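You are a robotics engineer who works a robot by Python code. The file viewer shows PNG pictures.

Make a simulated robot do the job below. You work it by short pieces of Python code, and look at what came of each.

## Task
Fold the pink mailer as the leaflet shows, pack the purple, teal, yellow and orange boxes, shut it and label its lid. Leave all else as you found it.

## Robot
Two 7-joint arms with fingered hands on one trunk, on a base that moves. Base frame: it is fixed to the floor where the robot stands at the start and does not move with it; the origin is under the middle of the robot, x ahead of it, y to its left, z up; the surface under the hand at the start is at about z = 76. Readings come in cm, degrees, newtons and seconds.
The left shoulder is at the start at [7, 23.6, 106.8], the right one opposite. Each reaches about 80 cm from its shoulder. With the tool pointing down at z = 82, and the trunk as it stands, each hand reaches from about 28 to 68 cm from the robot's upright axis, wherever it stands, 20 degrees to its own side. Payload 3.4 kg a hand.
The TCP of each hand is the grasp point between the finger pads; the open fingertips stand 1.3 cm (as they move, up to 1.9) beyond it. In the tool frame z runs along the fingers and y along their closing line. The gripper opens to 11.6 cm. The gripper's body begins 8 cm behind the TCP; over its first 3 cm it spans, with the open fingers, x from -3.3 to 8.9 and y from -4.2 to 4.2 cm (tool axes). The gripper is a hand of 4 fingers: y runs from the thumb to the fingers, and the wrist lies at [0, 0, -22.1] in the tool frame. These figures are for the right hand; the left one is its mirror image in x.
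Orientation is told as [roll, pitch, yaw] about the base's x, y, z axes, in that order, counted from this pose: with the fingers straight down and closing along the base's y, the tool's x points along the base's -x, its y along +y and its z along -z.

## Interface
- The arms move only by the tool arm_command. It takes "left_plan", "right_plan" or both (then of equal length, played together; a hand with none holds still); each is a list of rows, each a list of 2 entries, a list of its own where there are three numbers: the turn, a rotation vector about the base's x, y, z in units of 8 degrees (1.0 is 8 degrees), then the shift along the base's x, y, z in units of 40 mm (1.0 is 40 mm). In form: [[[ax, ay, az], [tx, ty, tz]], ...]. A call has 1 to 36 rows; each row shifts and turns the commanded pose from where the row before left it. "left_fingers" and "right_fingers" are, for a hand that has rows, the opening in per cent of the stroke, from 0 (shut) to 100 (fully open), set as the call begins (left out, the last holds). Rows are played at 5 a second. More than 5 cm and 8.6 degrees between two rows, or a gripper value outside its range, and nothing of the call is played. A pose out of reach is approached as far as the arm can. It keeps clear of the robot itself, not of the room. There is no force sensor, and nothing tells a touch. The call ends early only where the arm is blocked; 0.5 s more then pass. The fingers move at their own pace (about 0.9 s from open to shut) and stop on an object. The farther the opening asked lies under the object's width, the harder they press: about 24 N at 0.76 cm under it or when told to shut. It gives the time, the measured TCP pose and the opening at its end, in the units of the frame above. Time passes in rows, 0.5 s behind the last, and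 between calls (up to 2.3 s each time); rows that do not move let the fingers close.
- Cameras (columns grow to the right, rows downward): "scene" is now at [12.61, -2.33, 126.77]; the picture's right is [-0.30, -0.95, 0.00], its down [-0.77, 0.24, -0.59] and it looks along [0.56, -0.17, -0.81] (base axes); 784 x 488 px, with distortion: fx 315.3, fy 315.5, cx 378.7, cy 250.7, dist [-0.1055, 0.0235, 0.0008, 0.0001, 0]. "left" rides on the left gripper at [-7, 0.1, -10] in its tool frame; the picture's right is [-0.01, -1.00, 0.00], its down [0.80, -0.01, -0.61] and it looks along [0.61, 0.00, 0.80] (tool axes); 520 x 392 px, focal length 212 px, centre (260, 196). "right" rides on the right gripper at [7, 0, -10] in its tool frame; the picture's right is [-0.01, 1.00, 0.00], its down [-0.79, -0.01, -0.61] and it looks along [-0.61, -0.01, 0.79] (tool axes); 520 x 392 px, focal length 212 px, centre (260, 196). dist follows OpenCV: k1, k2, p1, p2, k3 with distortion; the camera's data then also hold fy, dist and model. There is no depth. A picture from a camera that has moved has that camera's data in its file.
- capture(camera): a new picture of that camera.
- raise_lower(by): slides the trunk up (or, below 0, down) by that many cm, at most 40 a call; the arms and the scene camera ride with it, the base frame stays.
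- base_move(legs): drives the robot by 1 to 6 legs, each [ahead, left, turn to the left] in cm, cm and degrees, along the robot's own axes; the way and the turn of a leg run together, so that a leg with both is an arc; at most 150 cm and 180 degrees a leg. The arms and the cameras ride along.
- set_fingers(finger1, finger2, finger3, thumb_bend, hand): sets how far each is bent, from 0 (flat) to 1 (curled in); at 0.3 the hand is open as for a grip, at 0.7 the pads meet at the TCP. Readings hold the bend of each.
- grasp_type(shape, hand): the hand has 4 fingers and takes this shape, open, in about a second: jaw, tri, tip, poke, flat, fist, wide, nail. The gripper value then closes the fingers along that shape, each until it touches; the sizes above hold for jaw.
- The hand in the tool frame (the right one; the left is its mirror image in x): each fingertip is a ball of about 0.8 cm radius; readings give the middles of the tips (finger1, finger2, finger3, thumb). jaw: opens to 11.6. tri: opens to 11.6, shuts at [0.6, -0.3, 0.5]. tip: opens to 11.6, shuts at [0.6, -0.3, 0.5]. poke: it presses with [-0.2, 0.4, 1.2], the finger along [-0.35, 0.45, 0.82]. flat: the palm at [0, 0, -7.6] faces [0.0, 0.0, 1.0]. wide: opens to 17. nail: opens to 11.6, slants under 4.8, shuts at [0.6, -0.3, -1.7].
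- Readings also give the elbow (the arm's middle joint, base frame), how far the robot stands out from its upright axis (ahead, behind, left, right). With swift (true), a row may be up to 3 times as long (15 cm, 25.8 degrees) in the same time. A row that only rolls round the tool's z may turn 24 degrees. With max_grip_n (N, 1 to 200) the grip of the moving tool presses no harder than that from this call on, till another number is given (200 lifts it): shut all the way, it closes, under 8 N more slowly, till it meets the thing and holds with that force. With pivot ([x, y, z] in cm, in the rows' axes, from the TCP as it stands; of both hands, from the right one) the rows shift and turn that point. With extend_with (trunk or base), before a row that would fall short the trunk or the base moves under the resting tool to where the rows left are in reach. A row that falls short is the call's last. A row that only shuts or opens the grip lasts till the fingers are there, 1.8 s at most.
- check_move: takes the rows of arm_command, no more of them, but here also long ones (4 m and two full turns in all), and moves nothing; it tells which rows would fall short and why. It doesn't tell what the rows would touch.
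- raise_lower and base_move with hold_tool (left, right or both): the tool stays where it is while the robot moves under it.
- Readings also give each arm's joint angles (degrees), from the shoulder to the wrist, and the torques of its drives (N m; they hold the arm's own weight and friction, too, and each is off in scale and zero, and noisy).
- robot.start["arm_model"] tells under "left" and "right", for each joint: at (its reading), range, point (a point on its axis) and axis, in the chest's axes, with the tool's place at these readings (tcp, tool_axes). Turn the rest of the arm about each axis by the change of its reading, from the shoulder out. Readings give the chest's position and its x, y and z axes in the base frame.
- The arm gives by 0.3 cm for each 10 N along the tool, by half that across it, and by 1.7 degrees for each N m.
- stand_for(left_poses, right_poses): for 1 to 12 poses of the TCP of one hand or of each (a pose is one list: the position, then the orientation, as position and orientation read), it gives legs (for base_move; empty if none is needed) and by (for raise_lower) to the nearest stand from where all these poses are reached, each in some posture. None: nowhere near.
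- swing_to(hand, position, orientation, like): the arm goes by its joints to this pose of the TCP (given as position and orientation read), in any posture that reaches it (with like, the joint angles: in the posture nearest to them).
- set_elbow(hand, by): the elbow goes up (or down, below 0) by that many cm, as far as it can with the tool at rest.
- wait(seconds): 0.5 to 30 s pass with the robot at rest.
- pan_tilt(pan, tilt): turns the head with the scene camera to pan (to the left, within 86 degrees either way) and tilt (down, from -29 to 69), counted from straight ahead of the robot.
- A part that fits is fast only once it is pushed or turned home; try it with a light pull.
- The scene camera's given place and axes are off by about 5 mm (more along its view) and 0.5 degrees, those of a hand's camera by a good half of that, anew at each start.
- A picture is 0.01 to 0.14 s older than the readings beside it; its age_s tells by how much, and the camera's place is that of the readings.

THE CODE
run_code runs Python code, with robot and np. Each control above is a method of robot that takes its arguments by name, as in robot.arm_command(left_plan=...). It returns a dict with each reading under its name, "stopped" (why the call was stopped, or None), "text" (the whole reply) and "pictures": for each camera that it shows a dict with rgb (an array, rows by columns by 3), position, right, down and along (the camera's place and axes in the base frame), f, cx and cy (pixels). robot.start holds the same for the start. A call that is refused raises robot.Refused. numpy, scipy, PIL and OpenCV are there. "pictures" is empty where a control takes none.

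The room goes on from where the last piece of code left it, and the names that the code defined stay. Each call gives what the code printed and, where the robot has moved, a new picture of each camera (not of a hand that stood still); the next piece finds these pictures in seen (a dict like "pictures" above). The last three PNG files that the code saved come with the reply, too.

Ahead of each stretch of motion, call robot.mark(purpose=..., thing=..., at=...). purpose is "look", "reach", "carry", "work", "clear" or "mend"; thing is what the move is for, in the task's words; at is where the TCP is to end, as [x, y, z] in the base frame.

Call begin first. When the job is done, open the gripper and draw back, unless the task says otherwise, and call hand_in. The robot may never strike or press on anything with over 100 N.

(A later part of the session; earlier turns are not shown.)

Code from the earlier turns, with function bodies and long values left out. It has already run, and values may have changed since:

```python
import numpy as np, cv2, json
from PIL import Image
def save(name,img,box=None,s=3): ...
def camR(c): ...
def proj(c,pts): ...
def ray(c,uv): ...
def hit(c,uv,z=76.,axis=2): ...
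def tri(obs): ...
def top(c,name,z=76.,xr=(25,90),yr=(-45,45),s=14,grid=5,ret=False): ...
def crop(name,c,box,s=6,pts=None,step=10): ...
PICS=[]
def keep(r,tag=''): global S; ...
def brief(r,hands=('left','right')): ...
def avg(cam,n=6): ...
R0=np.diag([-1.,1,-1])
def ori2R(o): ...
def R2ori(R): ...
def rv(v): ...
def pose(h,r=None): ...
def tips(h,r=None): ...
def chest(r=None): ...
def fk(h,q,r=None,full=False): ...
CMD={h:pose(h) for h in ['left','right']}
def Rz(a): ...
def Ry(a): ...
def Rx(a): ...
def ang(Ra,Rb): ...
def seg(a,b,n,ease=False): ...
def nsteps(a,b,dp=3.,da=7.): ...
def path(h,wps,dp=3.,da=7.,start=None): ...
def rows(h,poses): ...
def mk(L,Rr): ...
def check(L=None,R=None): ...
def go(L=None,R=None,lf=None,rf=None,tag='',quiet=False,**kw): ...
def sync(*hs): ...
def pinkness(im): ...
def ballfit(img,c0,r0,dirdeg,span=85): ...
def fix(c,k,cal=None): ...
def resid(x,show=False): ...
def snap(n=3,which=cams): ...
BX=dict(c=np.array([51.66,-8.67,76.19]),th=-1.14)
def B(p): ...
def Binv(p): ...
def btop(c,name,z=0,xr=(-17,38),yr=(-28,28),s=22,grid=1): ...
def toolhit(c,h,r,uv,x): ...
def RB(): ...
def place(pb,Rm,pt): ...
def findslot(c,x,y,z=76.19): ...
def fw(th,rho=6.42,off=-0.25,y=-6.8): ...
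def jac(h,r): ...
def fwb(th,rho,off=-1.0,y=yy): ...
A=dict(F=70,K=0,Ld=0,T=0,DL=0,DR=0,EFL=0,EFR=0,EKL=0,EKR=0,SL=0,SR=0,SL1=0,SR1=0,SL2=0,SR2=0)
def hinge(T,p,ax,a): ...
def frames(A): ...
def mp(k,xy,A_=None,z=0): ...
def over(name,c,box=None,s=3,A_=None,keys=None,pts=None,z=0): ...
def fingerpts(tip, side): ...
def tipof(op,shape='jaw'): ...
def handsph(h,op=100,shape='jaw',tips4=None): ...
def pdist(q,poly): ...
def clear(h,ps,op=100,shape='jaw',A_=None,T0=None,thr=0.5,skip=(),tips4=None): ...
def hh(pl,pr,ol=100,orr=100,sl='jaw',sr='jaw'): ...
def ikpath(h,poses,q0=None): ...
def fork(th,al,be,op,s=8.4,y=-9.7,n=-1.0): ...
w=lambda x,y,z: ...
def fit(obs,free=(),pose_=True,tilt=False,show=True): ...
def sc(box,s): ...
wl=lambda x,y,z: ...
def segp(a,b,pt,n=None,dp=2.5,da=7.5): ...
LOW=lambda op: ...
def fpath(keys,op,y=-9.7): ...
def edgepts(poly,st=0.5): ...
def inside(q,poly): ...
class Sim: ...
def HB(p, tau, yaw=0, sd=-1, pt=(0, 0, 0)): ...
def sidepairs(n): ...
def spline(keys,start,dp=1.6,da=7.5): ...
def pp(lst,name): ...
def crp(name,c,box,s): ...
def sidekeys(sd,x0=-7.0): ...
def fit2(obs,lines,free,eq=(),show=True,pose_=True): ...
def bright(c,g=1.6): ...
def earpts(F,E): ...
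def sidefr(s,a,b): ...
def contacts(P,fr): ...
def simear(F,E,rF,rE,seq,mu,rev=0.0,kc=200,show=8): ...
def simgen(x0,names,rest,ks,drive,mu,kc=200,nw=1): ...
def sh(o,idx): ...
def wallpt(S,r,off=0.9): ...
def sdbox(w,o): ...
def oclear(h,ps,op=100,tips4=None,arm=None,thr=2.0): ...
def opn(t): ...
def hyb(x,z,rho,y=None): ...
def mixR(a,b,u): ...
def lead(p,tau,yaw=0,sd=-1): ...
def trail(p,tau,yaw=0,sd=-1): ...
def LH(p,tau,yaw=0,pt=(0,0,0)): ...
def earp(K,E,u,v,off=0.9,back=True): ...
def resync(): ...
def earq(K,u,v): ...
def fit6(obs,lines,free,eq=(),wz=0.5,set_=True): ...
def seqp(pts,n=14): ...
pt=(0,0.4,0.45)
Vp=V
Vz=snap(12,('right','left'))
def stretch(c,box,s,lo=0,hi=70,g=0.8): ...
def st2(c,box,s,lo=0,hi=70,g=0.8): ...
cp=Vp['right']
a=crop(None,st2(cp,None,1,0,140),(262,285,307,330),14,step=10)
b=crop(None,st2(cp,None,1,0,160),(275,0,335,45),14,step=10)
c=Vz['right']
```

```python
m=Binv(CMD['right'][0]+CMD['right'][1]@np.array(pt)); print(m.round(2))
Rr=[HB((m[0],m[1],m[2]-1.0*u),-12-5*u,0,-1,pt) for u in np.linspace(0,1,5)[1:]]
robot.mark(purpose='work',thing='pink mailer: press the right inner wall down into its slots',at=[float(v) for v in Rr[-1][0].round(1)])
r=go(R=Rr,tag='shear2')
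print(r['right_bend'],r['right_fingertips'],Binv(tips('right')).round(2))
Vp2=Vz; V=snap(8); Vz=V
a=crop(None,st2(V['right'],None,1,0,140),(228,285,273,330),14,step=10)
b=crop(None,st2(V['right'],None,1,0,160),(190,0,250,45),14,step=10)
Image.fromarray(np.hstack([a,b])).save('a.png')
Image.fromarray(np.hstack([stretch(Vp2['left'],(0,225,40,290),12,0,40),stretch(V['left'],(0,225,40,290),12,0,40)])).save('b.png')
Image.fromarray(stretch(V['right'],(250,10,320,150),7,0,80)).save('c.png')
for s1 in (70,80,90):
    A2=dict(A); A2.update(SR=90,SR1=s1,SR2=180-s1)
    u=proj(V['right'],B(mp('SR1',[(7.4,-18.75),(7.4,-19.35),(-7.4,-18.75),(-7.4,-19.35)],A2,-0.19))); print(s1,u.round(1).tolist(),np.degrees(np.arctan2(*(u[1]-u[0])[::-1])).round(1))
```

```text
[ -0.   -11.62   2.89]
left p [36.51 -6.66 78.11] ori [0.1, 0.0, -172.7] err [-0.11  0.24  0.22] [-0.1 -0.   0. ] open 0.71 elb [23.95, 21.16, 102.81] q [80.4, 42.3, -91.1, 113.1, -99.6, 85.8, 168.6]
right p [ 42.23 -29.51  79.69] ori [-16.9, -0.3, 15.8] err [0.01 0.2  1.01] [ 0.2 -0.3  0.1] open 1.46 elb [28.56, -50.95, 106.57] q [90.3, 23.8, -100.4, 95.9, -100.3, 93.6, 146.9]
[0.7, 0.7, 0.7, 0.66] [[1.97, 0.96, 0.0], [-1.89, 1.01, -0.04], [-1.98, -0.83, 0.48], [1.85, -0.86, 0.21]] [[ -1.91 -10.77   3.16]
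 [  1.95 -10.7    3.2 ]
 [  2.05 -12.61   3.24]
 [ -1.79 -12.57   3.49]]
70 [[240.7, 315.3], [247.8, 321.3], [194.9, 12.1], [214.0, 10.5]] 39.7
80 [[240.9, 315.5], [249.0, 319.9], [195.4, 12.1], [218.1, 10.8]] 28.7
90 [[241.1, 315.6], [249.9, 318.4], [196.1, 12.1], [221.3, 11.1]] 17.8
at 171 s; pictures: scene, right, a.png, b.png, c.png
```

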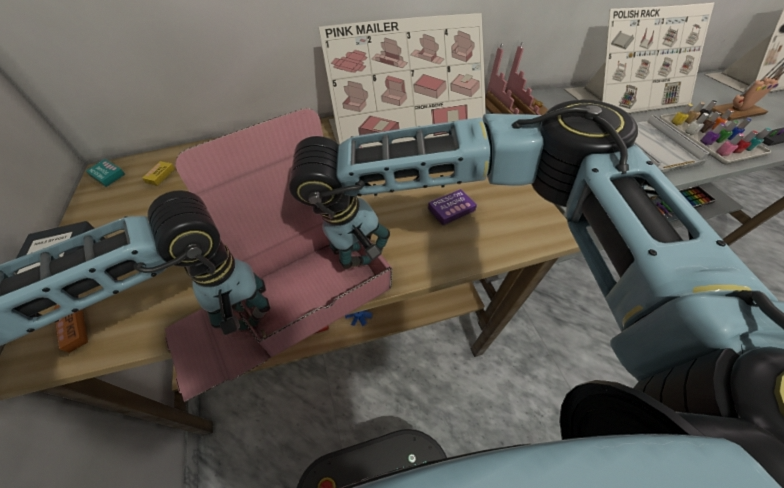

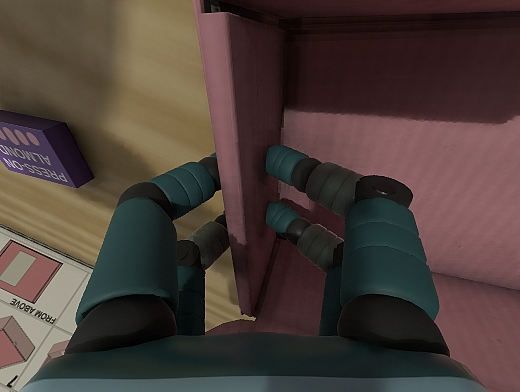

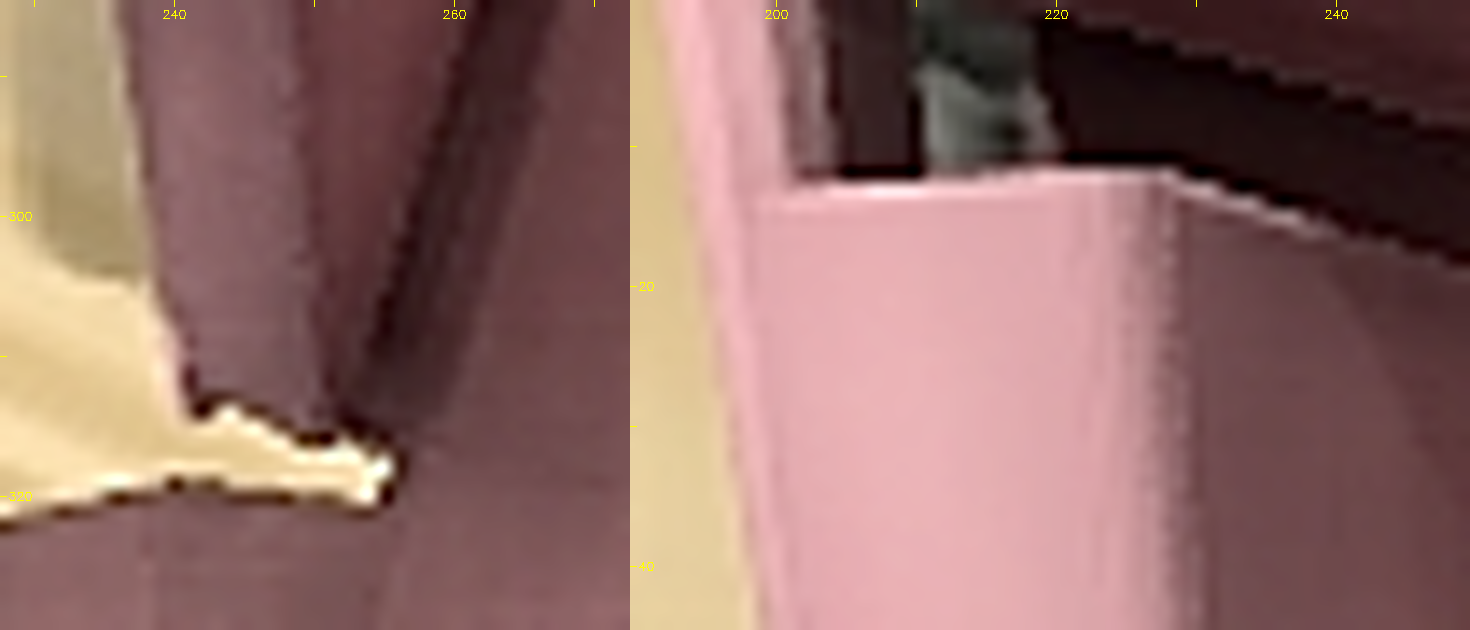

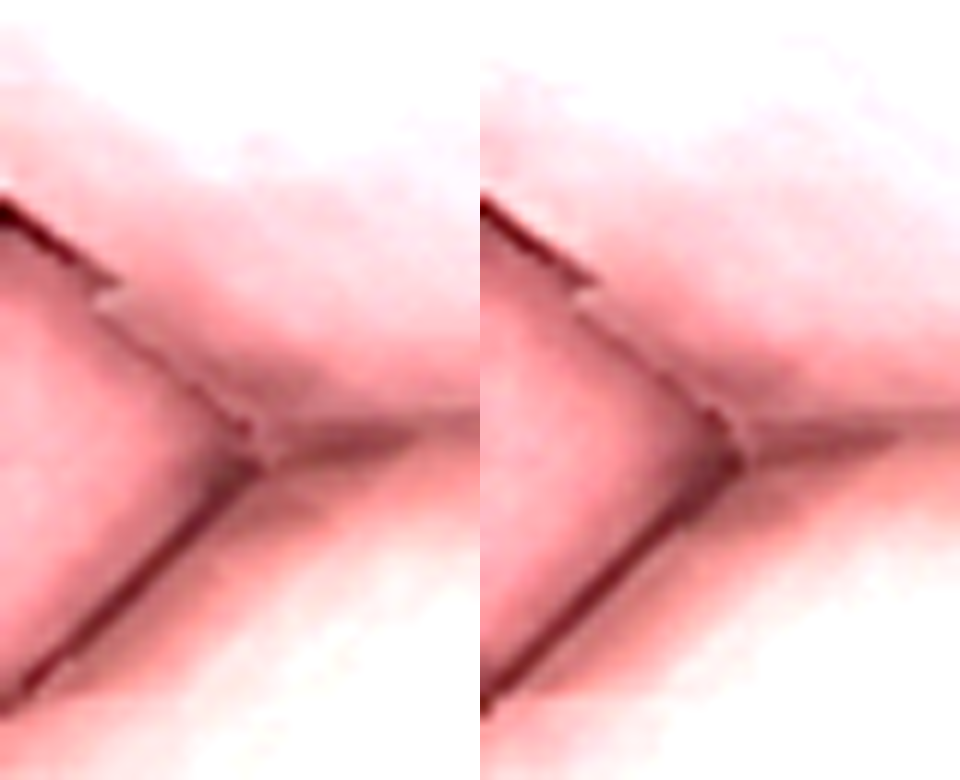

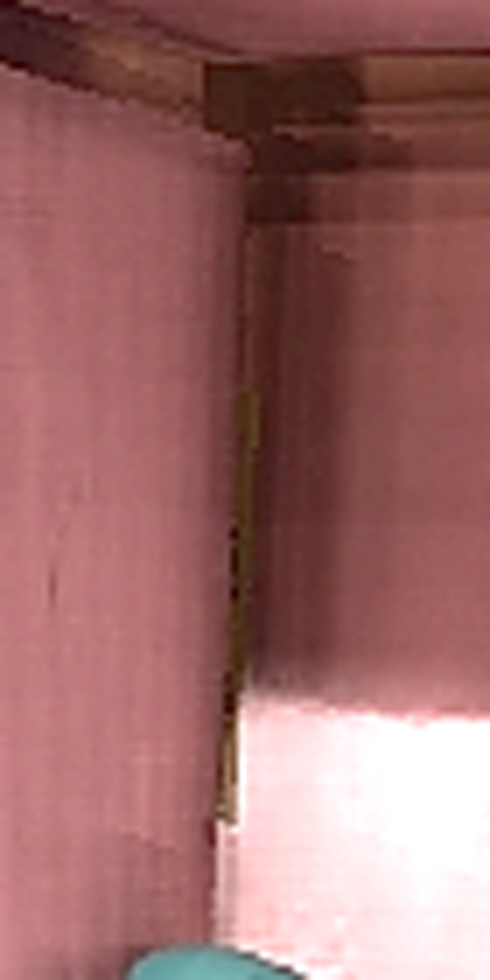

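```python
c=V['left']
p=np.array([5.5,-11.1,0.]); u0=proj(c,B(p))[0]
print(u0,[ (proj(c,B(p+d))[0]-u0).round(2) for d in np.eye(3)*0.1])
# super-resolved look
Vz=snap(30,('left',)); 
im=Vz['left']['rgb'][232:272,0:30].astype(float).mean(2)
np.set_printoptions(linewidth=250)
print('    ',np.arange(0,24))
for v in range(238,268): print(v,im[v-232,:24].round().astype(int))
# tab as seen on the flat left panel
Image.fromarray(stretch(PICS[-12][1]['left'] if 'left' in PICS[-12][1] else PICS[-11][1]['left'],(420,0,520,210),5,0,140)).save('a.png')
k=[i for i,p in enumerate(PICS) if p[0].get('clock')==161.7][0]
Image.fromarray(np.hstack([stretch(PICS[k][1]['left'],(0,275,50,335),10,0,120),stretch(PICS[k+1][1]['left'],(0,215,50,275),10,0,45)])).save('b.png')
Image.fromarray(stretch(PICS[k][1]['right'],(340,10,420,150),6,0,160)).save('c.png')
```

```text
[  5.02466211 248.54407532] [array([0.98, 0.72]), array([ 1.02, -0.1 ]), array([-1.09,  0.92])]
     [ 0  1  2  3  4  5  6  7  8  9 10 11 12 13 14 15 16 17 18 19 20 21 22 23]
238 [41 39 40 41 43 43 45 46 46 45 45 45 45 45 46 47 48 47 47 46 46 46 45 46]
239 [40 38 39 41 43 43 44 45 45 46 44 44 44 44 44 46 47 47 47 47 46 45 45 45]
240 [41 40 41 43 42 42 42 43 44 44 44 43 43 42 43 43 43 44 45 44 44 44 44 44]
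241 [19 34 40 41 40 39 39 40 42 42 41 41 41 40 40 40 41 41 42 42 43 42 42 42]
242 [ 4 15 31 39 42 41 38 39 40 40 40 40 40 40 39 39 39 40 40 41 42 43 43 43]
243 [12  5 12 28 38 40 38 38 39 39 38 38 38 38 38 38 39 39 39 40 41 42 43 43]
244 [16 13  6  8 23 35 38 39 39 37 36 36 36 37 37 38 39 39 39 39 40 41 42 43]
245 [17 18 17  7  7 15 28 35 37 35 34 34 34 35 35 36 38 39 39 39 40 40 41 42]
246 [18 19 20 18 14  7 14 22 32 33 32 32 32 33 34 34 36 37 38 39 40 39 40 41]
247 [21 20 21 20 19 16 14 12 18 26 30 31 31 30 31 32 34 35 36 38 40 40 40 40]
248 [22 21 21 20 19 19 16 11 12 17 26 28 29 29 29 30 31 33 35 37 39 40 40 40]
249 [24 24 23 21 20 21 18 17 25 25 25 26 26 27 28 28 29 31 33 35 37 38 38 39]
250 [27 26 25 23 21 21 20 21 23 24 24 24 25 25 26 27 28 29 31 33 34 35 36 37]
251 [30 29 27 25 23 22 21 20 16 19 22 23 23 23 24 25 26 28 28 30 31 33 34 36]
252 [30 30 30 27 25 23 22 21 18 16 19 22 22 22 22 24 25 27 27 28 29 30 30 33]
253 [30 31 31 29 25 24 23 21 21 19 16 15 19 21 21 21 23 24 25 26 26 27 27 29]
254 [31 32 32 30 27 26 26 22 22 21 19 16 15 19 21 20 20 21 22 23 23 23 24 24]
255 [32 32 32 31 28 28 27 25 23 22 21 20 18 16 18 18 18 18 19 20 21 21 21 22]
256 [33 34 34 32 30 29 28 27 25 23 22 21 21 19 15 13 16 18 17 17 18 19 19 20]
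257 [34 35 35 33 31 31 30 28 26 25 24 23 22 20 17 14 13 17 18 18 17 17 18 19]
258 [35 36 36 34 32 32 31 30 28 27 26 25 23 20 19 16 15 14 19 18 19 18 18 19]
259 [35 35 35 34 33 32 32 30 27 27 27 26 23 21 19 17 17 14 11 10 18 20 18 18]
260 [34 34 36 35 34 33 32 31 30 29 27 26 24 22 20 19 17 14 12  9 12 18 17 15]
261 [34 34 35 36 35 34 33 32 31 29 28 27 25 23 21 19 17 15 13 11 12 17 18 16]
262 [33 34 35 35 34 33 34 32 31 29 28 27 25 23 21 18 15 13 11 10 10 13 17 13]
263 [33 34 34 33 32 33 33 31 30 28 27 26 24 22 19 16 14 12 10  9  7  7 14 12]
264 [35 35 35 34 34 34 32 31 29 28 27 26 23 21 18 16 13 11  9  9  8  9 14 16]
265 [35 36 36 35 34 33 32 30 28 28 27 24 23 20 18 16 13 10  9  8 10 15 16 17]
266 [36 36 37 35 34 32 32 30 28 27 25 23 22 20 18 15  9  9  8 10 15 16 17 18]
267 [36 36 35 34 33 33 32 29 27 25 23 22 21 20 16 10  8  8 10 15 16 17 18 18]
at 171 s; pictures: a.png, b.png, c.png
```

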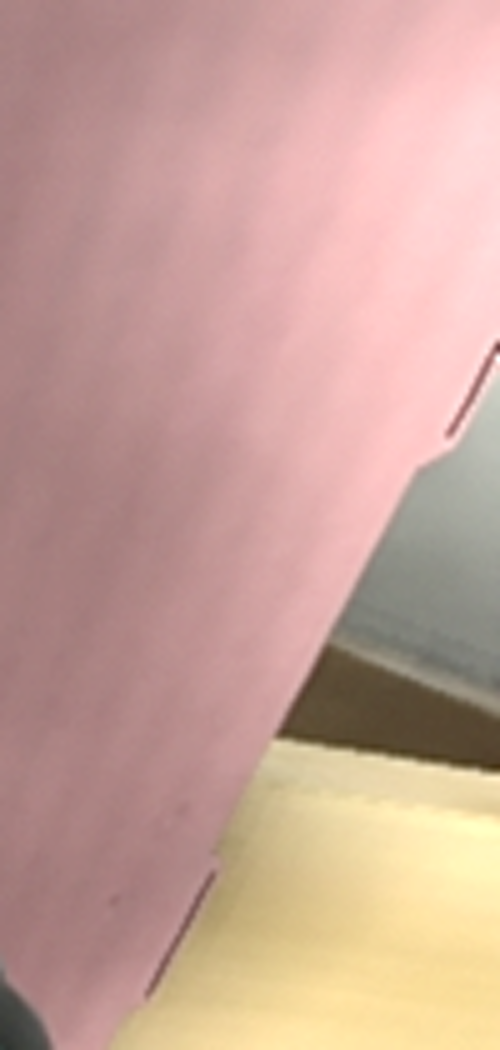

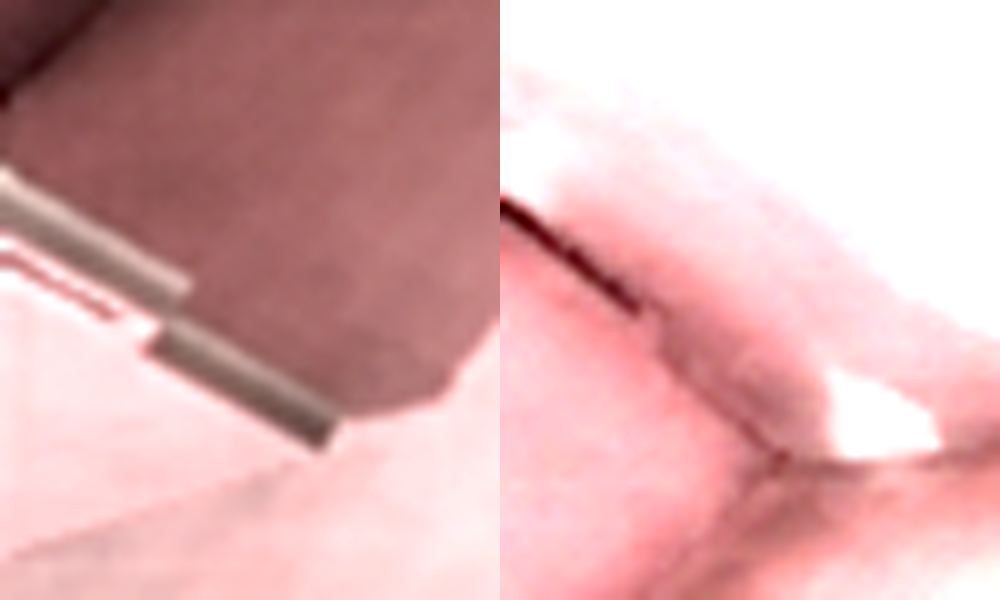

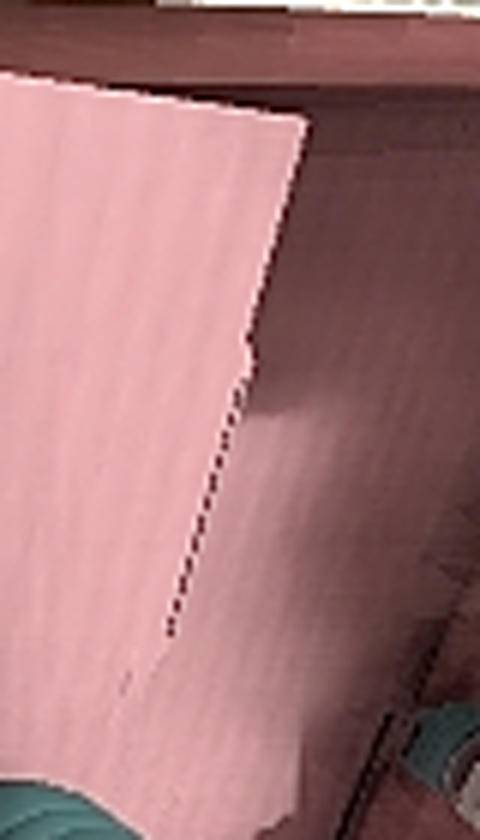

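```python
r=go(R=[CMD['right']]*3,rf=0,max_grip_n=11,tag='ease R')
print(r['right_bend'],r['right_fingertips'],Binv(tips('right')).round(2))
Vp2=Vz; V=snap(12); Vz=V
def lookR(Vp2,V):
    a=crop(None,st2(V['right'],None,1,0,140),(228,285,273,330),14,step=10)
    b=crop(None,st2(V['right'],None,1,0,160),(190,0,250,45),14,step=10)
    Image.fromarray(np.hstack([a,b])).save('a.png')
    Image.fromarray(np.hstack([stretch(Vp2['left'],(0,225,40,290),12,0,45),stretch(V['left'],(0,225,40,290),12,0,45)])).save('b.png')
    Image.fromarray(stretch(V['right'],(250,10,320,150),7,0,80)).save('c.png')
lookR(Vp2,V)
```

```text
left p [36.51 -6.67 78.11] ori [0.1, 0.0, -172.7] err [-0.11  0.23  0.22] [-0.1 -0.   0. ] open 0.67 elb [23.95, 21.16, 102.81] q [80.4, 42.3, -91.1, 113.2, -99.5, 85.8, 168.6]
right p [ 42.23 -29.49  79.64] ori [-16.9, -0.4, 15.8] err [0.01 0.22 0.96] [ 0.2 -0.4  0.1] open 1.5 elb [28.56, -50.95, 106.57] q [90.3, 23.8, -100.4, 95.9, -100.4, 93.6, 147.0]
[0.7, 0.7, 0.69, 0.66] [[1.97, 0.96, 0.0], [-1.96, 1.06, -0.03], [-1.98, -0.83, 0.48], [1.95, -0.95, 0.27]] [[ -1.9  -10.75   3.11]
 [  2.03 -10.64   3.13]
 [  2.05 -12.59   3.2 ]
 [ -1.88 -12.66   3.4 ]]
at 172 s; pictures: scene, a.png, b.png, c.png
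```

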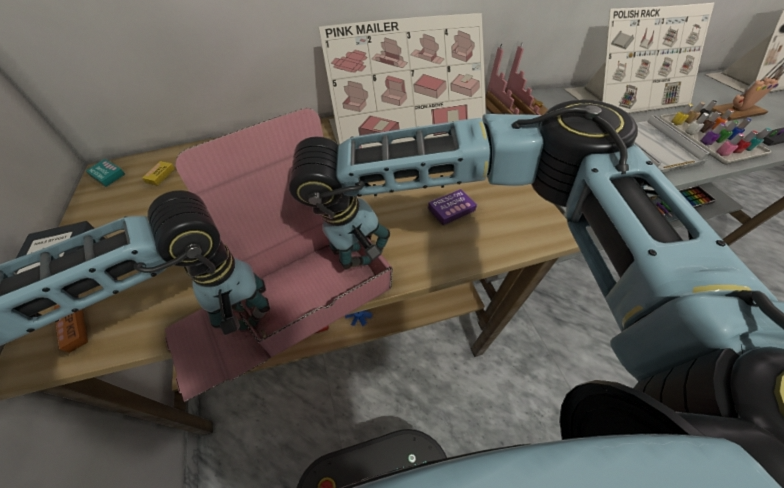

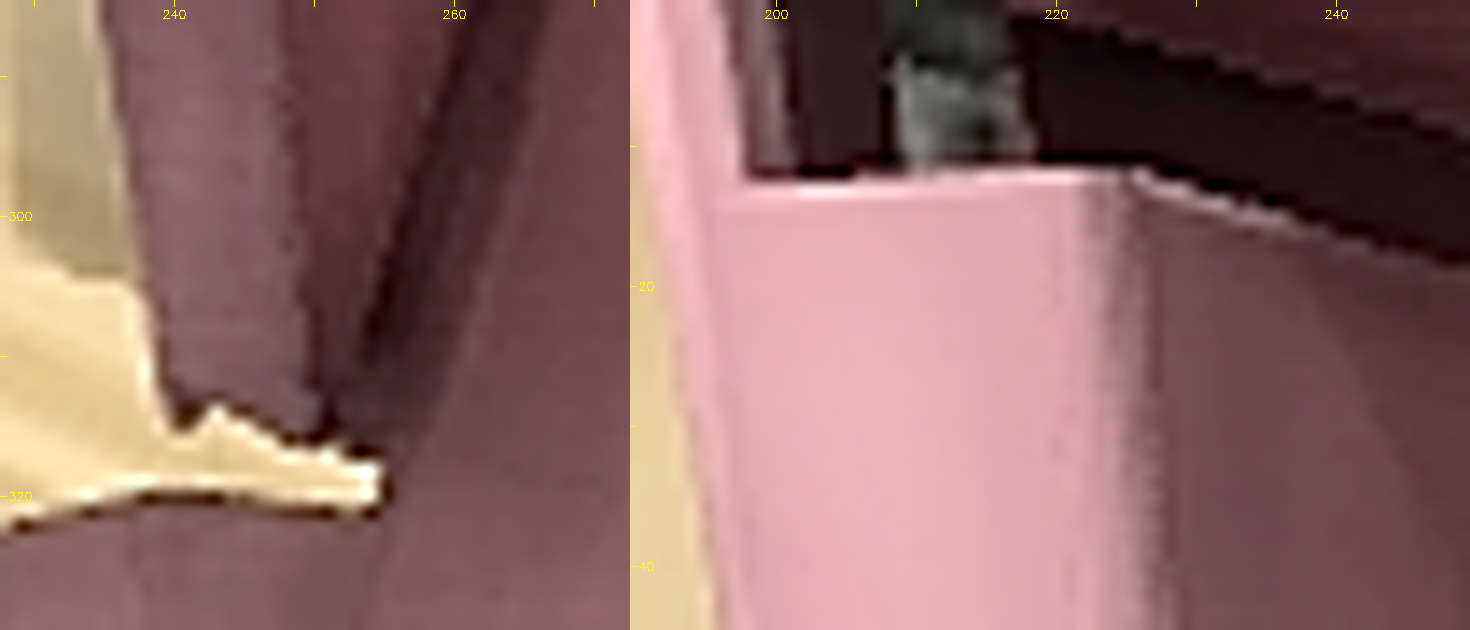

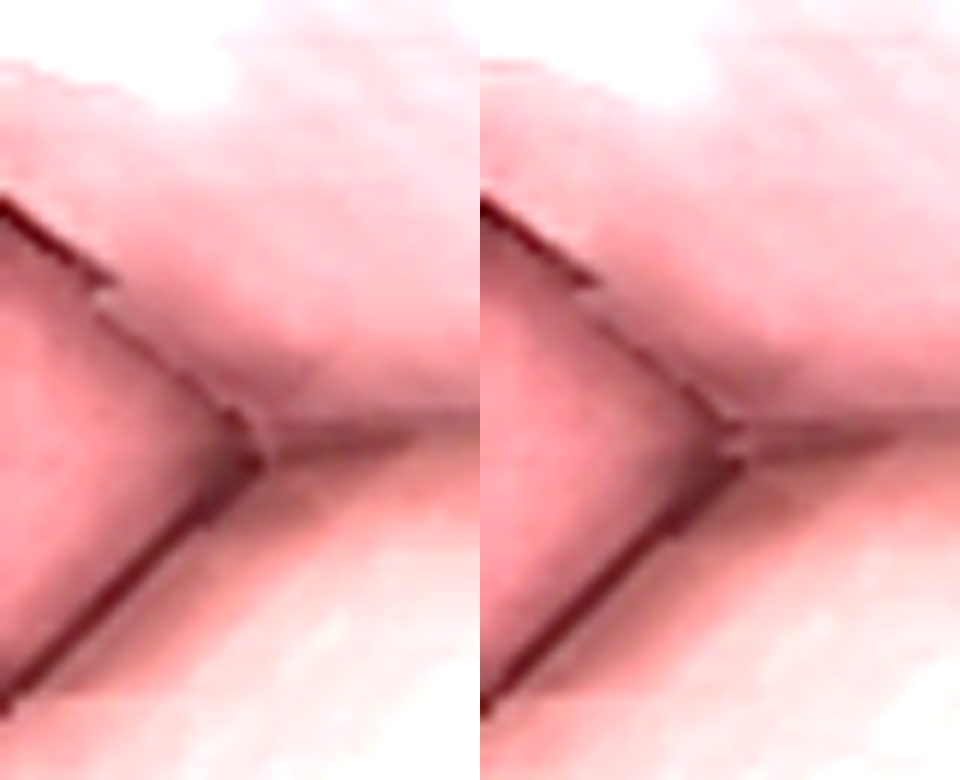

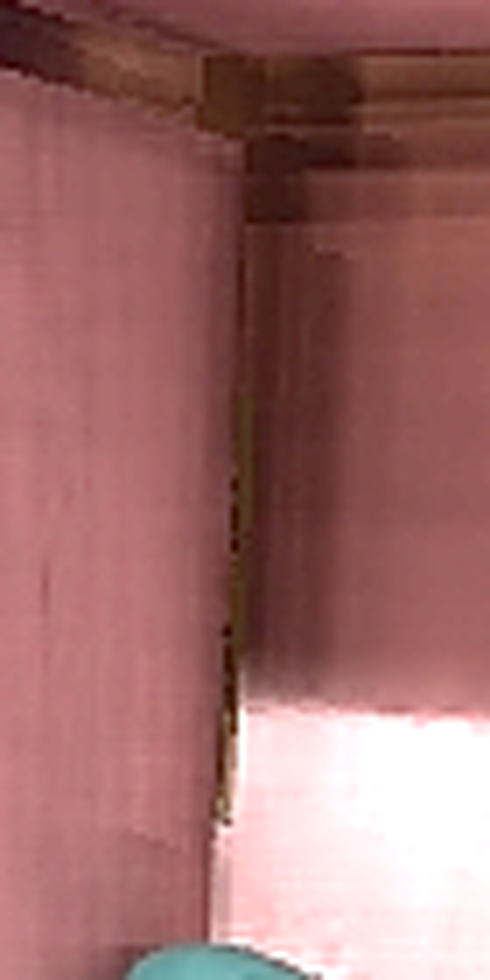

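```python
robot.mark(purpose='work',thing='pink mailer: check that the right tabs hold',at=[float(v) for v in CMD['right'][0].round(1)])
r=go(R=[CMD['right']],rf=21,max_grip_n=200,tag='test open')
print(r['right_bend'],r['right_fingertips'],Binv(tips('right')).round(2))
Vp2=Vz; V=snap(12); Vz=V
lookR(Vp2,V)
Image.fromarray(cv2.resize(bright(V['right'],0.7)['rgb'],None,fx=2,fy=2,interpolation=cv2.INTER_CUBIC)).save('a.png')
```

```text
left p [36.59 -6.76 78.1 ] ori [0.0, -0.1, -172.8] err [-0.03  0.14  0.21] [-0.   0.1 -0.1] open 0.67 elb [23.95, 21.16, 102.81] q [80.5, 42.4, -91.0, 113.6, -99.5, 85.9, 168.9]
right p [ 42.24 -29.65  78.56] ori [-16.8, -0.1, 16.0] err [ 0.02  0.06 -0.12] [ 0.2 -0.   0.3] open 2.26 elb [28.29, -51.02, 105.87] q [89.6, 23.9, -101.1, 96.0, -101.0, 92.9, 147.0]
[0.67, 0.66, 0.66, 0.63] [[2.01, 1.52, -0.07], [-1.93, 1.5, 0.1], [-1.91, -1.32, 0.6], [1.88, -1.51, 0.14]] [[ -1.98 -10.36   1.94]
 [  1.96 -10.4    1.79]
 [  1.95 -13.25   2.13]
 [ -1.84 -13.32   2.62]]
at 173 s; pictures: scene, right, b.png, c.png, a.png
```

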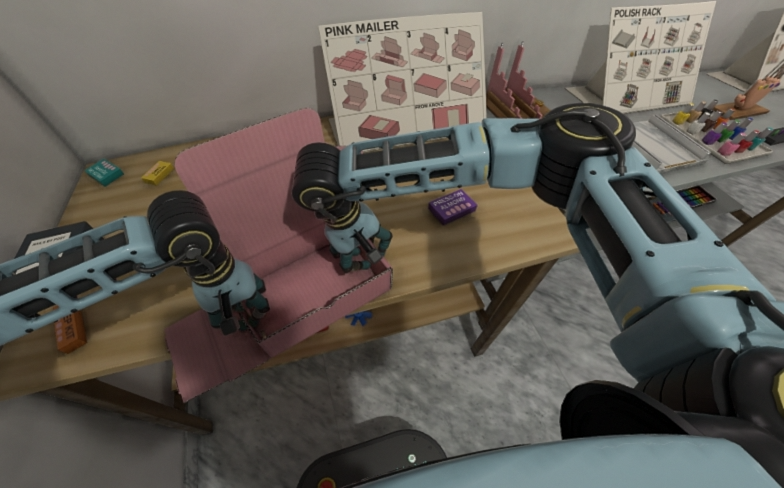

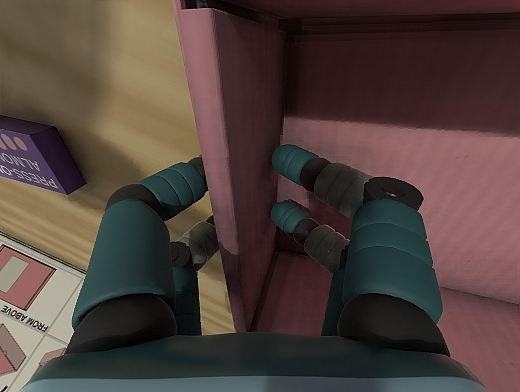

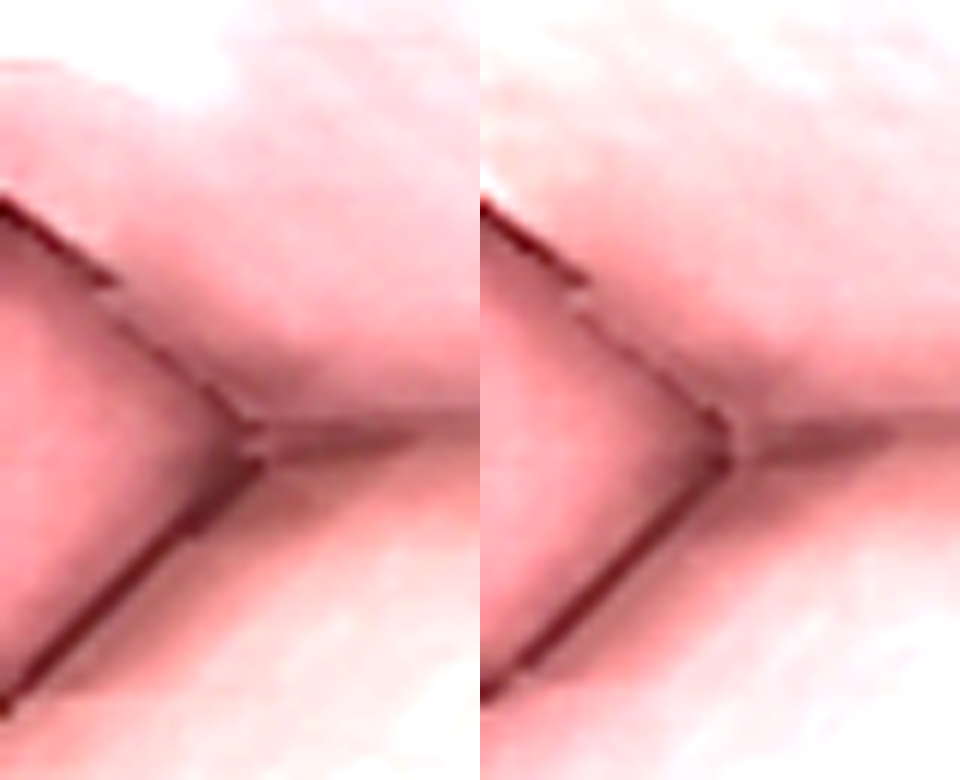

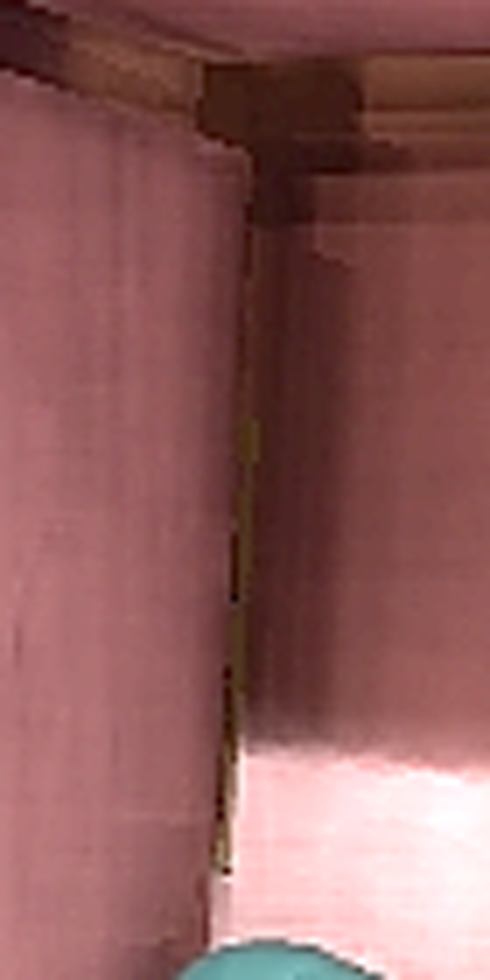

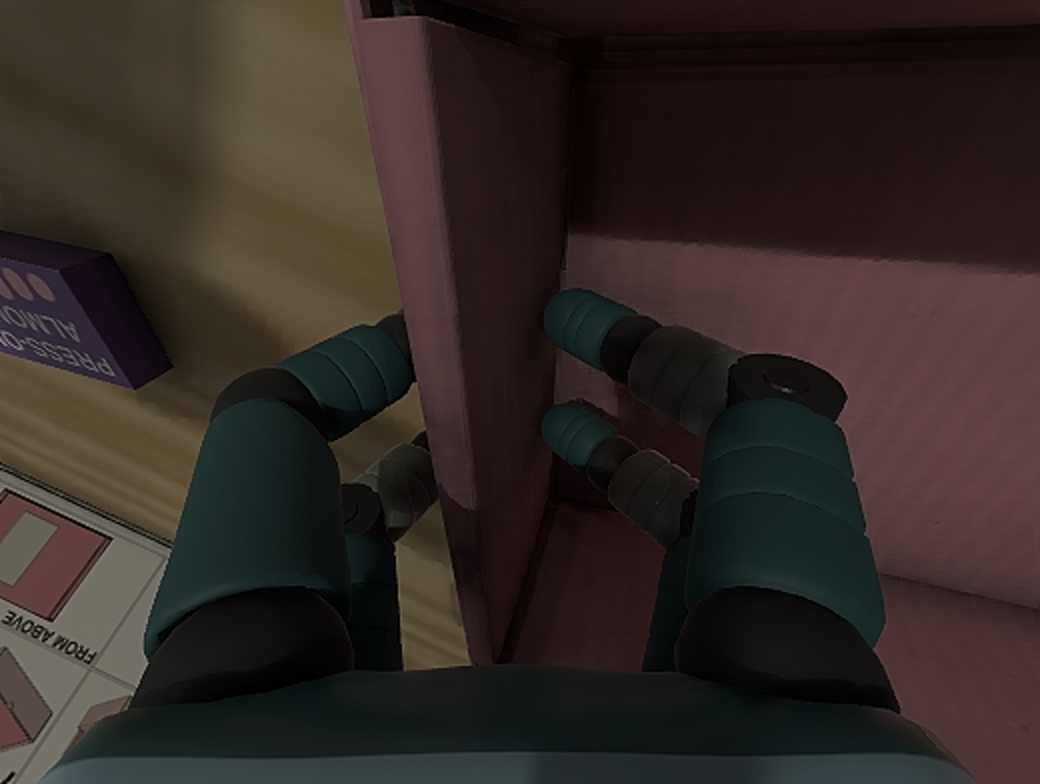

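```python
A.update(F=89,K=89,SR=90,SR1=85,SR2=95,EFR=90,EKR=90,Ld=-12)
def LS(p,tau,yaw=-90,pt=(0,0,0)): return place(p,RB()@Rx(-tau)@Rz(180+yaw)@R0,pt)
print(Binv(CMD['right'][0]).round(2),Binv(CMD['left'][0]).round(2))
RK=[HB((0,-11.75,5.5),-8),HB((0,-11.4,9.2),2),HB((0.3,-7.5,9.3),10),HB((0.7,-3.2,5.0),18),HB((0.8,-1.9,1.9),20),HB((0.8,-1.9,0.7),20)]
for p,o in zip(RK,[33,33,10,0,0,0]): print(clear('right',p,o,thr=0.6),'|',hh(CMD['left'],p,0,o))
A2=dict(A); A2.update(EFL=62,EKL=59)
LK=[LS((0.7,12.6,5.8),0,-9),LS((0.4,14.3,9.0),7,-24),LS((0.1,17.6,8.0),18,-58),LS((0,18.6,4.6),28,-86),LS((0,16.5,3.8),30),LS((0,9.6,3.8),30)]
for p in LK: print(clear('left',p,33,A_=A2,thr=0.6),'|',hh(p,RK[-1],33,0),oclear('left',p,33))
Lp=spline(LK,CMD['left'],2.2,8.0); print(len(Lp))
ik=ikpath('left',Lp)
for (q,el,wr,e),p in list(zip(ik,Lp))[::2]: print(q.round(0),el.round(0),round(e,3),oclear('left',p,33,arm=(el,wr)))
check(Lp,None)
sim=Sim(A2,['EFL','EKL'],['EFL','EKL'])
sim.run('left',[(LK[3],(2.7,2.7)),(LK[4],(2.7,2.7)),(LS((0,13,3.8),30),(2.7,2.7)),(LK[5],(2.7,2.7)),(LK[5],(4.6,4.6)),(LK[5],(6.6,6.6)),(LS((0,11.5,6.8),32),(6.6,6.6)),(LS((0,14.5,9.3),36),(6.6,6.6))])
print(clear('left',LK[5],100,A_=dict(A,EFL=177,EKL=177),thr=0.6),hh(LK[5],RK[-1],100,0))
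```

```text
[ -0.   -11.87   2.44] [ 0.77 11.6   1.65]
 | wrist-wrist 10.2
 | palm-f2prox 13.0
 | palm-f2prox 10.6
 | f2prox-f2prox 7.3
base/f3tip^0.4 base/thtip^0.4 table/f3tip 0.5 | f2prox-f2prox 6.0
base/f1mid^0.5 base/f1tip^-0.3 base/f2mid^0.5 base/f2tip^-0.3 base/f3mid^-0.3 base/f3tip^-0.8 base/thmid^-0.3 base/thtip^-0.8 table/f3tip -0.7 | f2prox-f2prox 6.0
EFL/thtip_0.1 EKL/f3mid_-0.1 EKL/f3tip_-0.4 | f2prox-f2prox 6.9 
 | f2tip-f2prox 9.9 
 | f2tip-f1prox 13.1 
 | f2tip-f1prox 14.8 
EFL/f2mid_-0.1 EFL/f2tip_-0.6 EKL/f3mid_-0.4 EKL/f3tip_-0.8 | f3tip-f2prox 12.9 
EFL/f1prox_-1.0 EFL/f1mid^-0.7 EKL/thprox^-1.0 EKL/thmid^-0.5 | f3tip-f2prox 6.0 
20
[ 82.  43. -90. 114. -97.  88. 168.] [ 24.  21. 104.] 0.0 
[ 85.  48. -87. 118. -94.  89. 162.] [ 23.  23. 105.] 0.0 
[ 85.  54. -84. 122. -90.  87. 149.] [ 21.  25. 105.] 0.0 
[ 83.  61. -83. 126. -91.  82. 133.] [ 18.  27. 105.] 0.0 
[ 81.  67. -82. 128. -90.  76. 115.] [ 15.  29. 105.] 0.0 
[ 78.  73. -82. 129. -89.  70.  96.] [ 13.  30. 105.] 0.0 
[ 74.  77. -84. 130. -88.  62.  76.] [ 11.  31. 105.] 0.0 
[ 72.  78. -85. 129. -88.  56.  65.] [ 11.  31. 104.] 0.0 
[ 72.  72. -85. 127. -91.  55.  67.] [ 13.  30. 103.] 0.0 
[ 73.  65. -86. 125. -95.  56.  74.] [ 16.  28. 102.] 0.0 
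every row is in reach
left fingertips at the last pose, as now bent (base frame): [[35.7, -7.7, 78.9], [36.3, -10.9, 80.8], [37.7, -10.5, 80.8], [37.1, -7.4, 78.8]]
[ 0.  16.5  3.8] EFL=68 EKL=67 | EFL/f2tip 0.2, EKL/f3tip 0.3 | mx 0.00
[-0.  13.   3.8] EFL=105 EKL=105 | EFL/f2tip 1.9, EKL/f3tip 2.0 | mx 0.01
[-0.   9.6  3.8] EFL=135 EKL=135 | EFL/f2tip 2.5, EKL/f3tip 2.5 | mx 0.02
[-0.   9.6  3.8] EFL=151 EKL=151 | EFL/f2tip 3.5, EKL/f3tip 3.5 | mx 0.02
[-0.   9.6  3.8] EFL=176 EKL=176 | EFL/f2tip 4.9, EKL/f3tip 4.9 | mx 0.03
[ 0.  11.5  6.8] EFL=159 EKL=159 |  | mx 0.06
[-0.  14.5  9.3] EFL=99 EKL=99 |  | mx 0.00
F/f1mid^0.5 F/f1tip^0.2 F/f2mid^0.5 F/f2tip^0.2 K/f3mid^0.5 K/f3tip^0.2 K/thmid^0.5 K/thtip^0.2 EFL/f1mid_0.5 EFL/f1tip_0.2 EFL/f2mid_0.3 EFL/f2tip_0.0 EKL/f3mid_0.3 EKL/f3tip_0.0 EKL/thmid_0.5 EKL/thtip_0.2 f3tip-f2prox 6.9
at 173 s; pictures: scene
```

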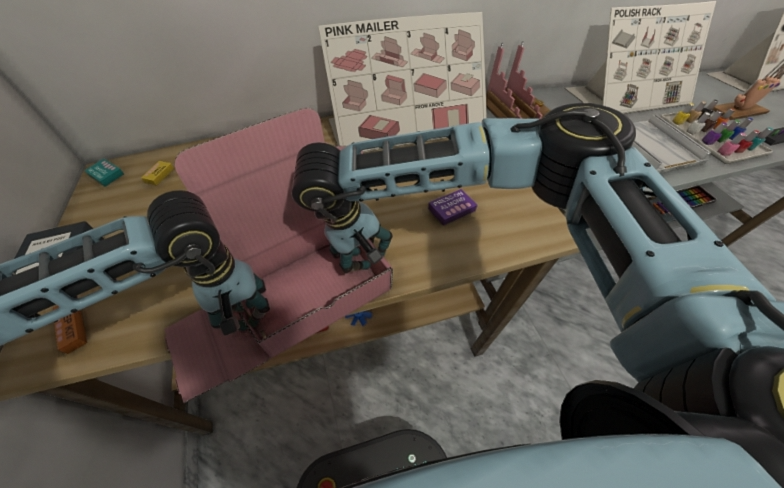

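```python
Rr=spline(RK[:2],CMD['right'],2.0,7)
robot.mark(purpose='clear',thing='pink mailer: right side wall',at=[float(v) for v in Rr[-1][0].round(1)])
r=go(R=Rr,rf=33,tag='lift R')
V=snap(4)
over('a.png',bright(V['right'],0.7),None,2)
over('b.png',bright(V['scene'],0.7),(230,170,430,370),5,keys=['base','F','K','SR','SR2'])
Image.fromarray(np.hstack([stretch(Vz['left'],(0,225,40,290),12,0,45),stretch(V['left'],(0,225,40,290),12,0,45)])).save('c.png')
```

```text
left p [36.59 -6.76 78.1 ] ori [0.0, -0.1, -172.6] err [-0.03  0.14  0.21] [-0.   0.1  0.1] open 0.67 elb [23.95, 21.16, 102.81] q [80.5, 42.4, -91.1, 113.6, -99.5, 85.9, 168.9]
right p [ 42.15 -29.16  85.42] ori [2.0, 0.0, 15.8] err [ 0.06  0.09 -0.02] [0.  0.  0.1] open 3.81 elb [26.27, -56.25, 107.5] q [92.0, 35.4, -90.6, 99.6, -87.1, 88.7, 138.2]
at 174 s; pictures: scene, right, a.png, b.png, c.png
```

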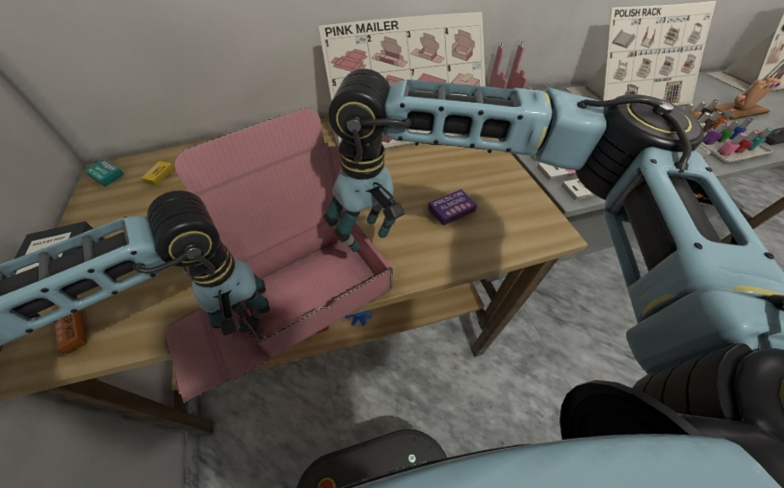

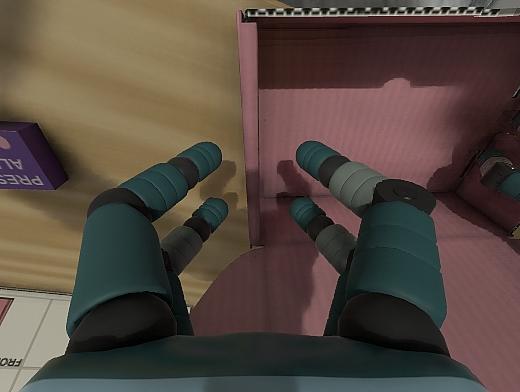

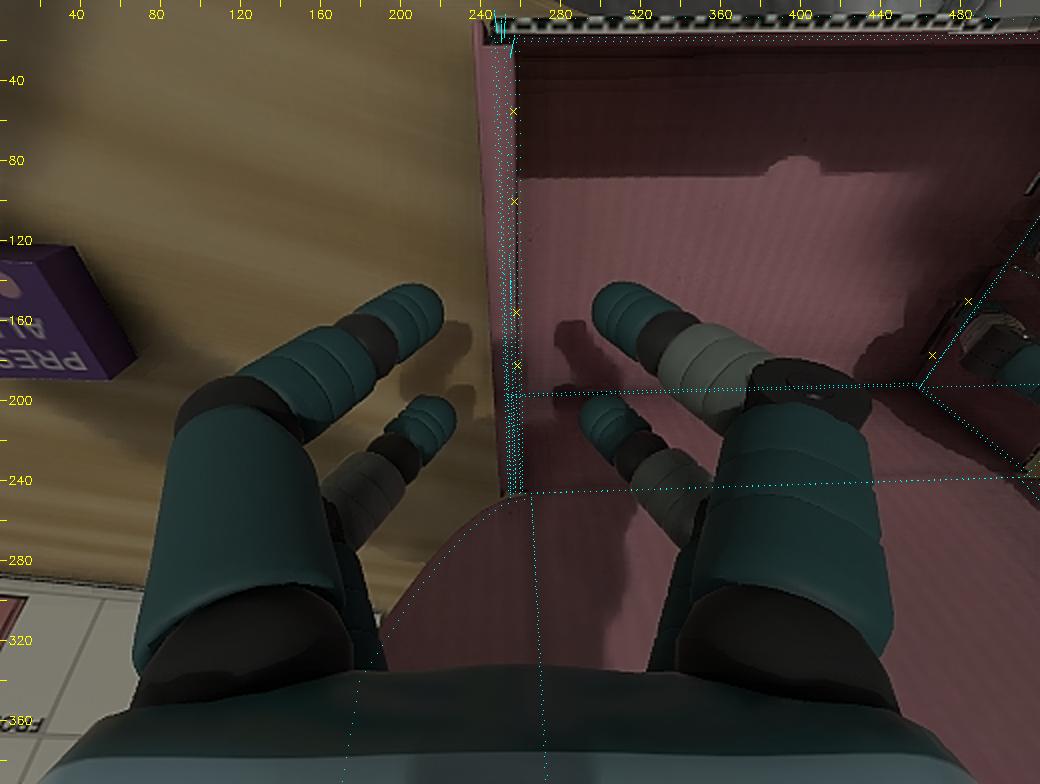

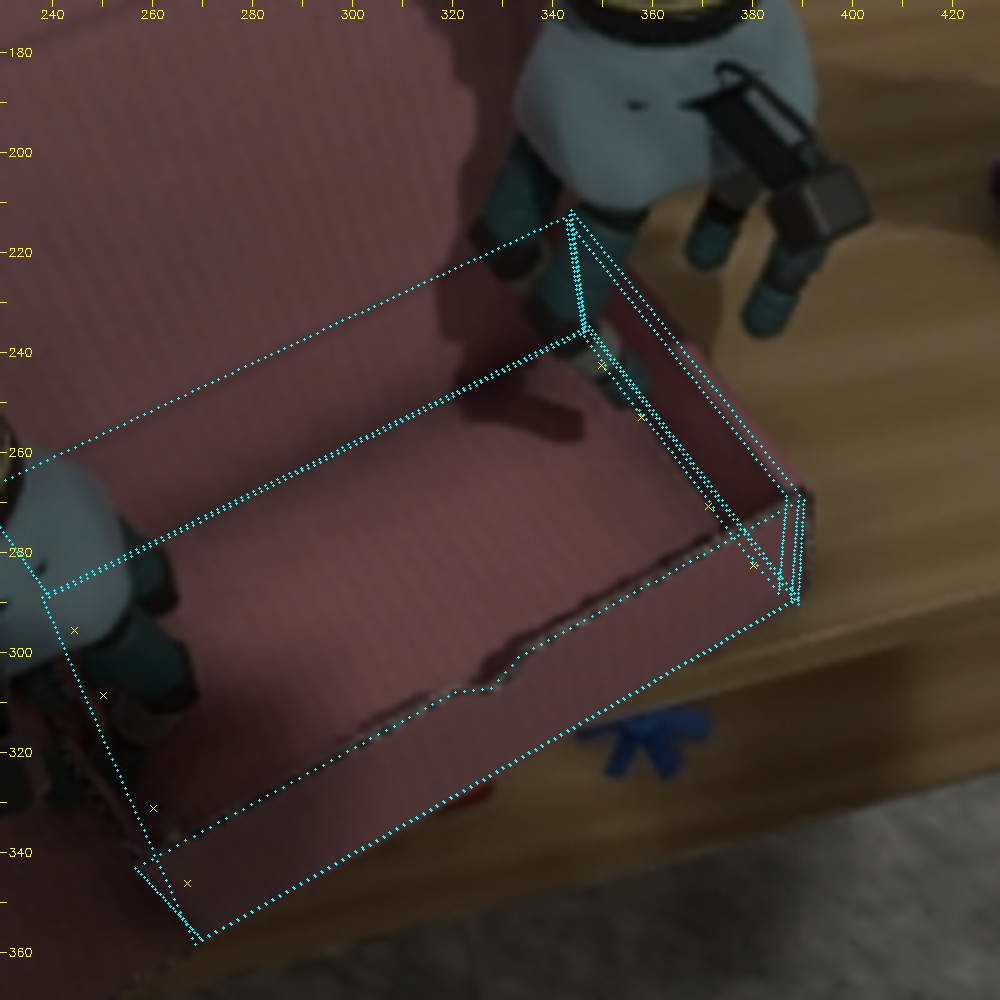

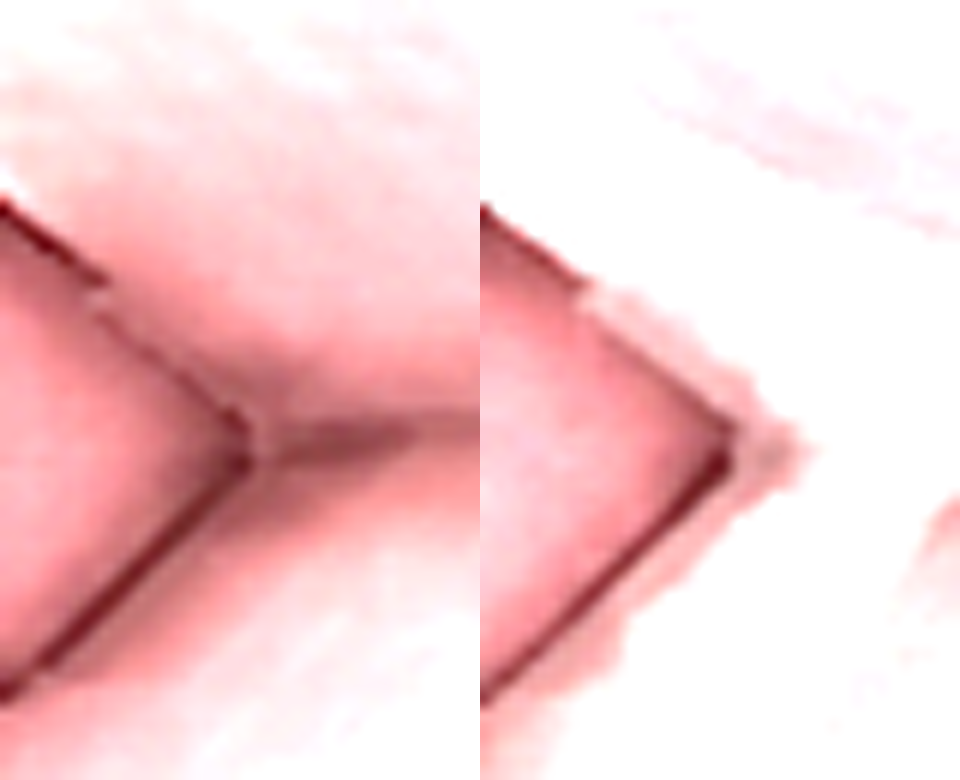

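```python
BX['c']=BX['c']+RB()@np.array([0,-0.18,0]); A['SR']=88
RK2=[HB((0.3,-7.5,9.3),10),HB((0.7,-3.2,5.0),18),HB((0.8,-1.9,2.0),20)]
Rr=spline(RK2,CMD['right'],2.0,7)+seg(RK2[-1],HB((0.8,-1.9,0.7),20),2)
robot.mark(purpose='reach',thing='pink mailer: hold the base down',at=[float(v) for v in Rr[-1][0].round(1)])
r=go(R=Rr,rf=0,tag='hold base')
print(r['right_fingertips'],Binv(tips('right')).round(2))
LK=[LS((0.7,12.6,5.8),0,-9),LS((0.4,14.3,9.0),7,-24),LS((0.1,17.6,8.0),18,-58),LS((0,18.8,4.6),28,-86),LS((0,17.6,3.9),30)]
Lp=spline(LK,CMD['left'],2.4,8.3); print(len(Lp))
robot.mark(purpose='reach',thing='pink mailer: left ears',at=[float(v) for v in Lp[-1][0].round(1)])
r=go(L=Lp,lf=33,max_grip_n=200,tag='to saloon')
V=snap(4); A.update(EFL=62,EKL=59)
over('a.png',bright(V['left'],0.7),None,2)
over('b.png',bright(V['scene'],0.7),(170,180,440,400),4)
over('c.png',bright(V['right'],0.7),None,2)
```

```text
left p [36.58 -6.76 78.1 ] ori [0.0, 0.0, -172.7] err [-0.04  0.14  0.21] [0. 0. 0.] open 0.61 elb [23.95, 21.16, 102.81] q [80.4, 42.3, -91.2, 113.3, -99.6, 85.8, 168.7]
right p [ 40.35 -20.06  77.54] ori [20.3, -0.3, 15.6] err [0.01 0.01 0.6 ] [ 0.4 -0.2 -0.1] open 0.01 elb [26.66, -54.01, 101.43] q [77.8, 29.9, -89.5, 94.5, -87.4, 69.9, 136.3]
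[[1.95, 0.71, 0.48], [-1.87, 0.57, 0.37], [-1.87, -0.42, 0.31], [1.85, -0.35, 0.34]] [[-1.14 -1.06  1.09]
 [ 2.68 -1.24  1.16]
 [ 2.68 -2.19  0.87]
 [-1.04 -2.1   0.85]]
14
left p [34.25 -1.39 80.18] ori [0.1, 29.9, 105.9] err [-0.05  0.12  0.04] [0.1 0.1 0.2] open 3.84 elb [10.39, 30.8, 103.86] q [68.8, 78.2, -82.4, 129.2, -88.0, 55.5, 62.1]
right p [ 40.36 -20.05  77.53] ori [20.3, -0.3, 15.6] err [0.02 0.02 0.59] [ 0.4 -0.2 -0.1] open 0.01 elb [26.66, -54.01, 101.43] q [77.8, 29.9, -89.5, 94.3, -87.3, 70.0, 136.2]
at 180 s; pictures: scene, right, left, a.png, b.png, c.png
```

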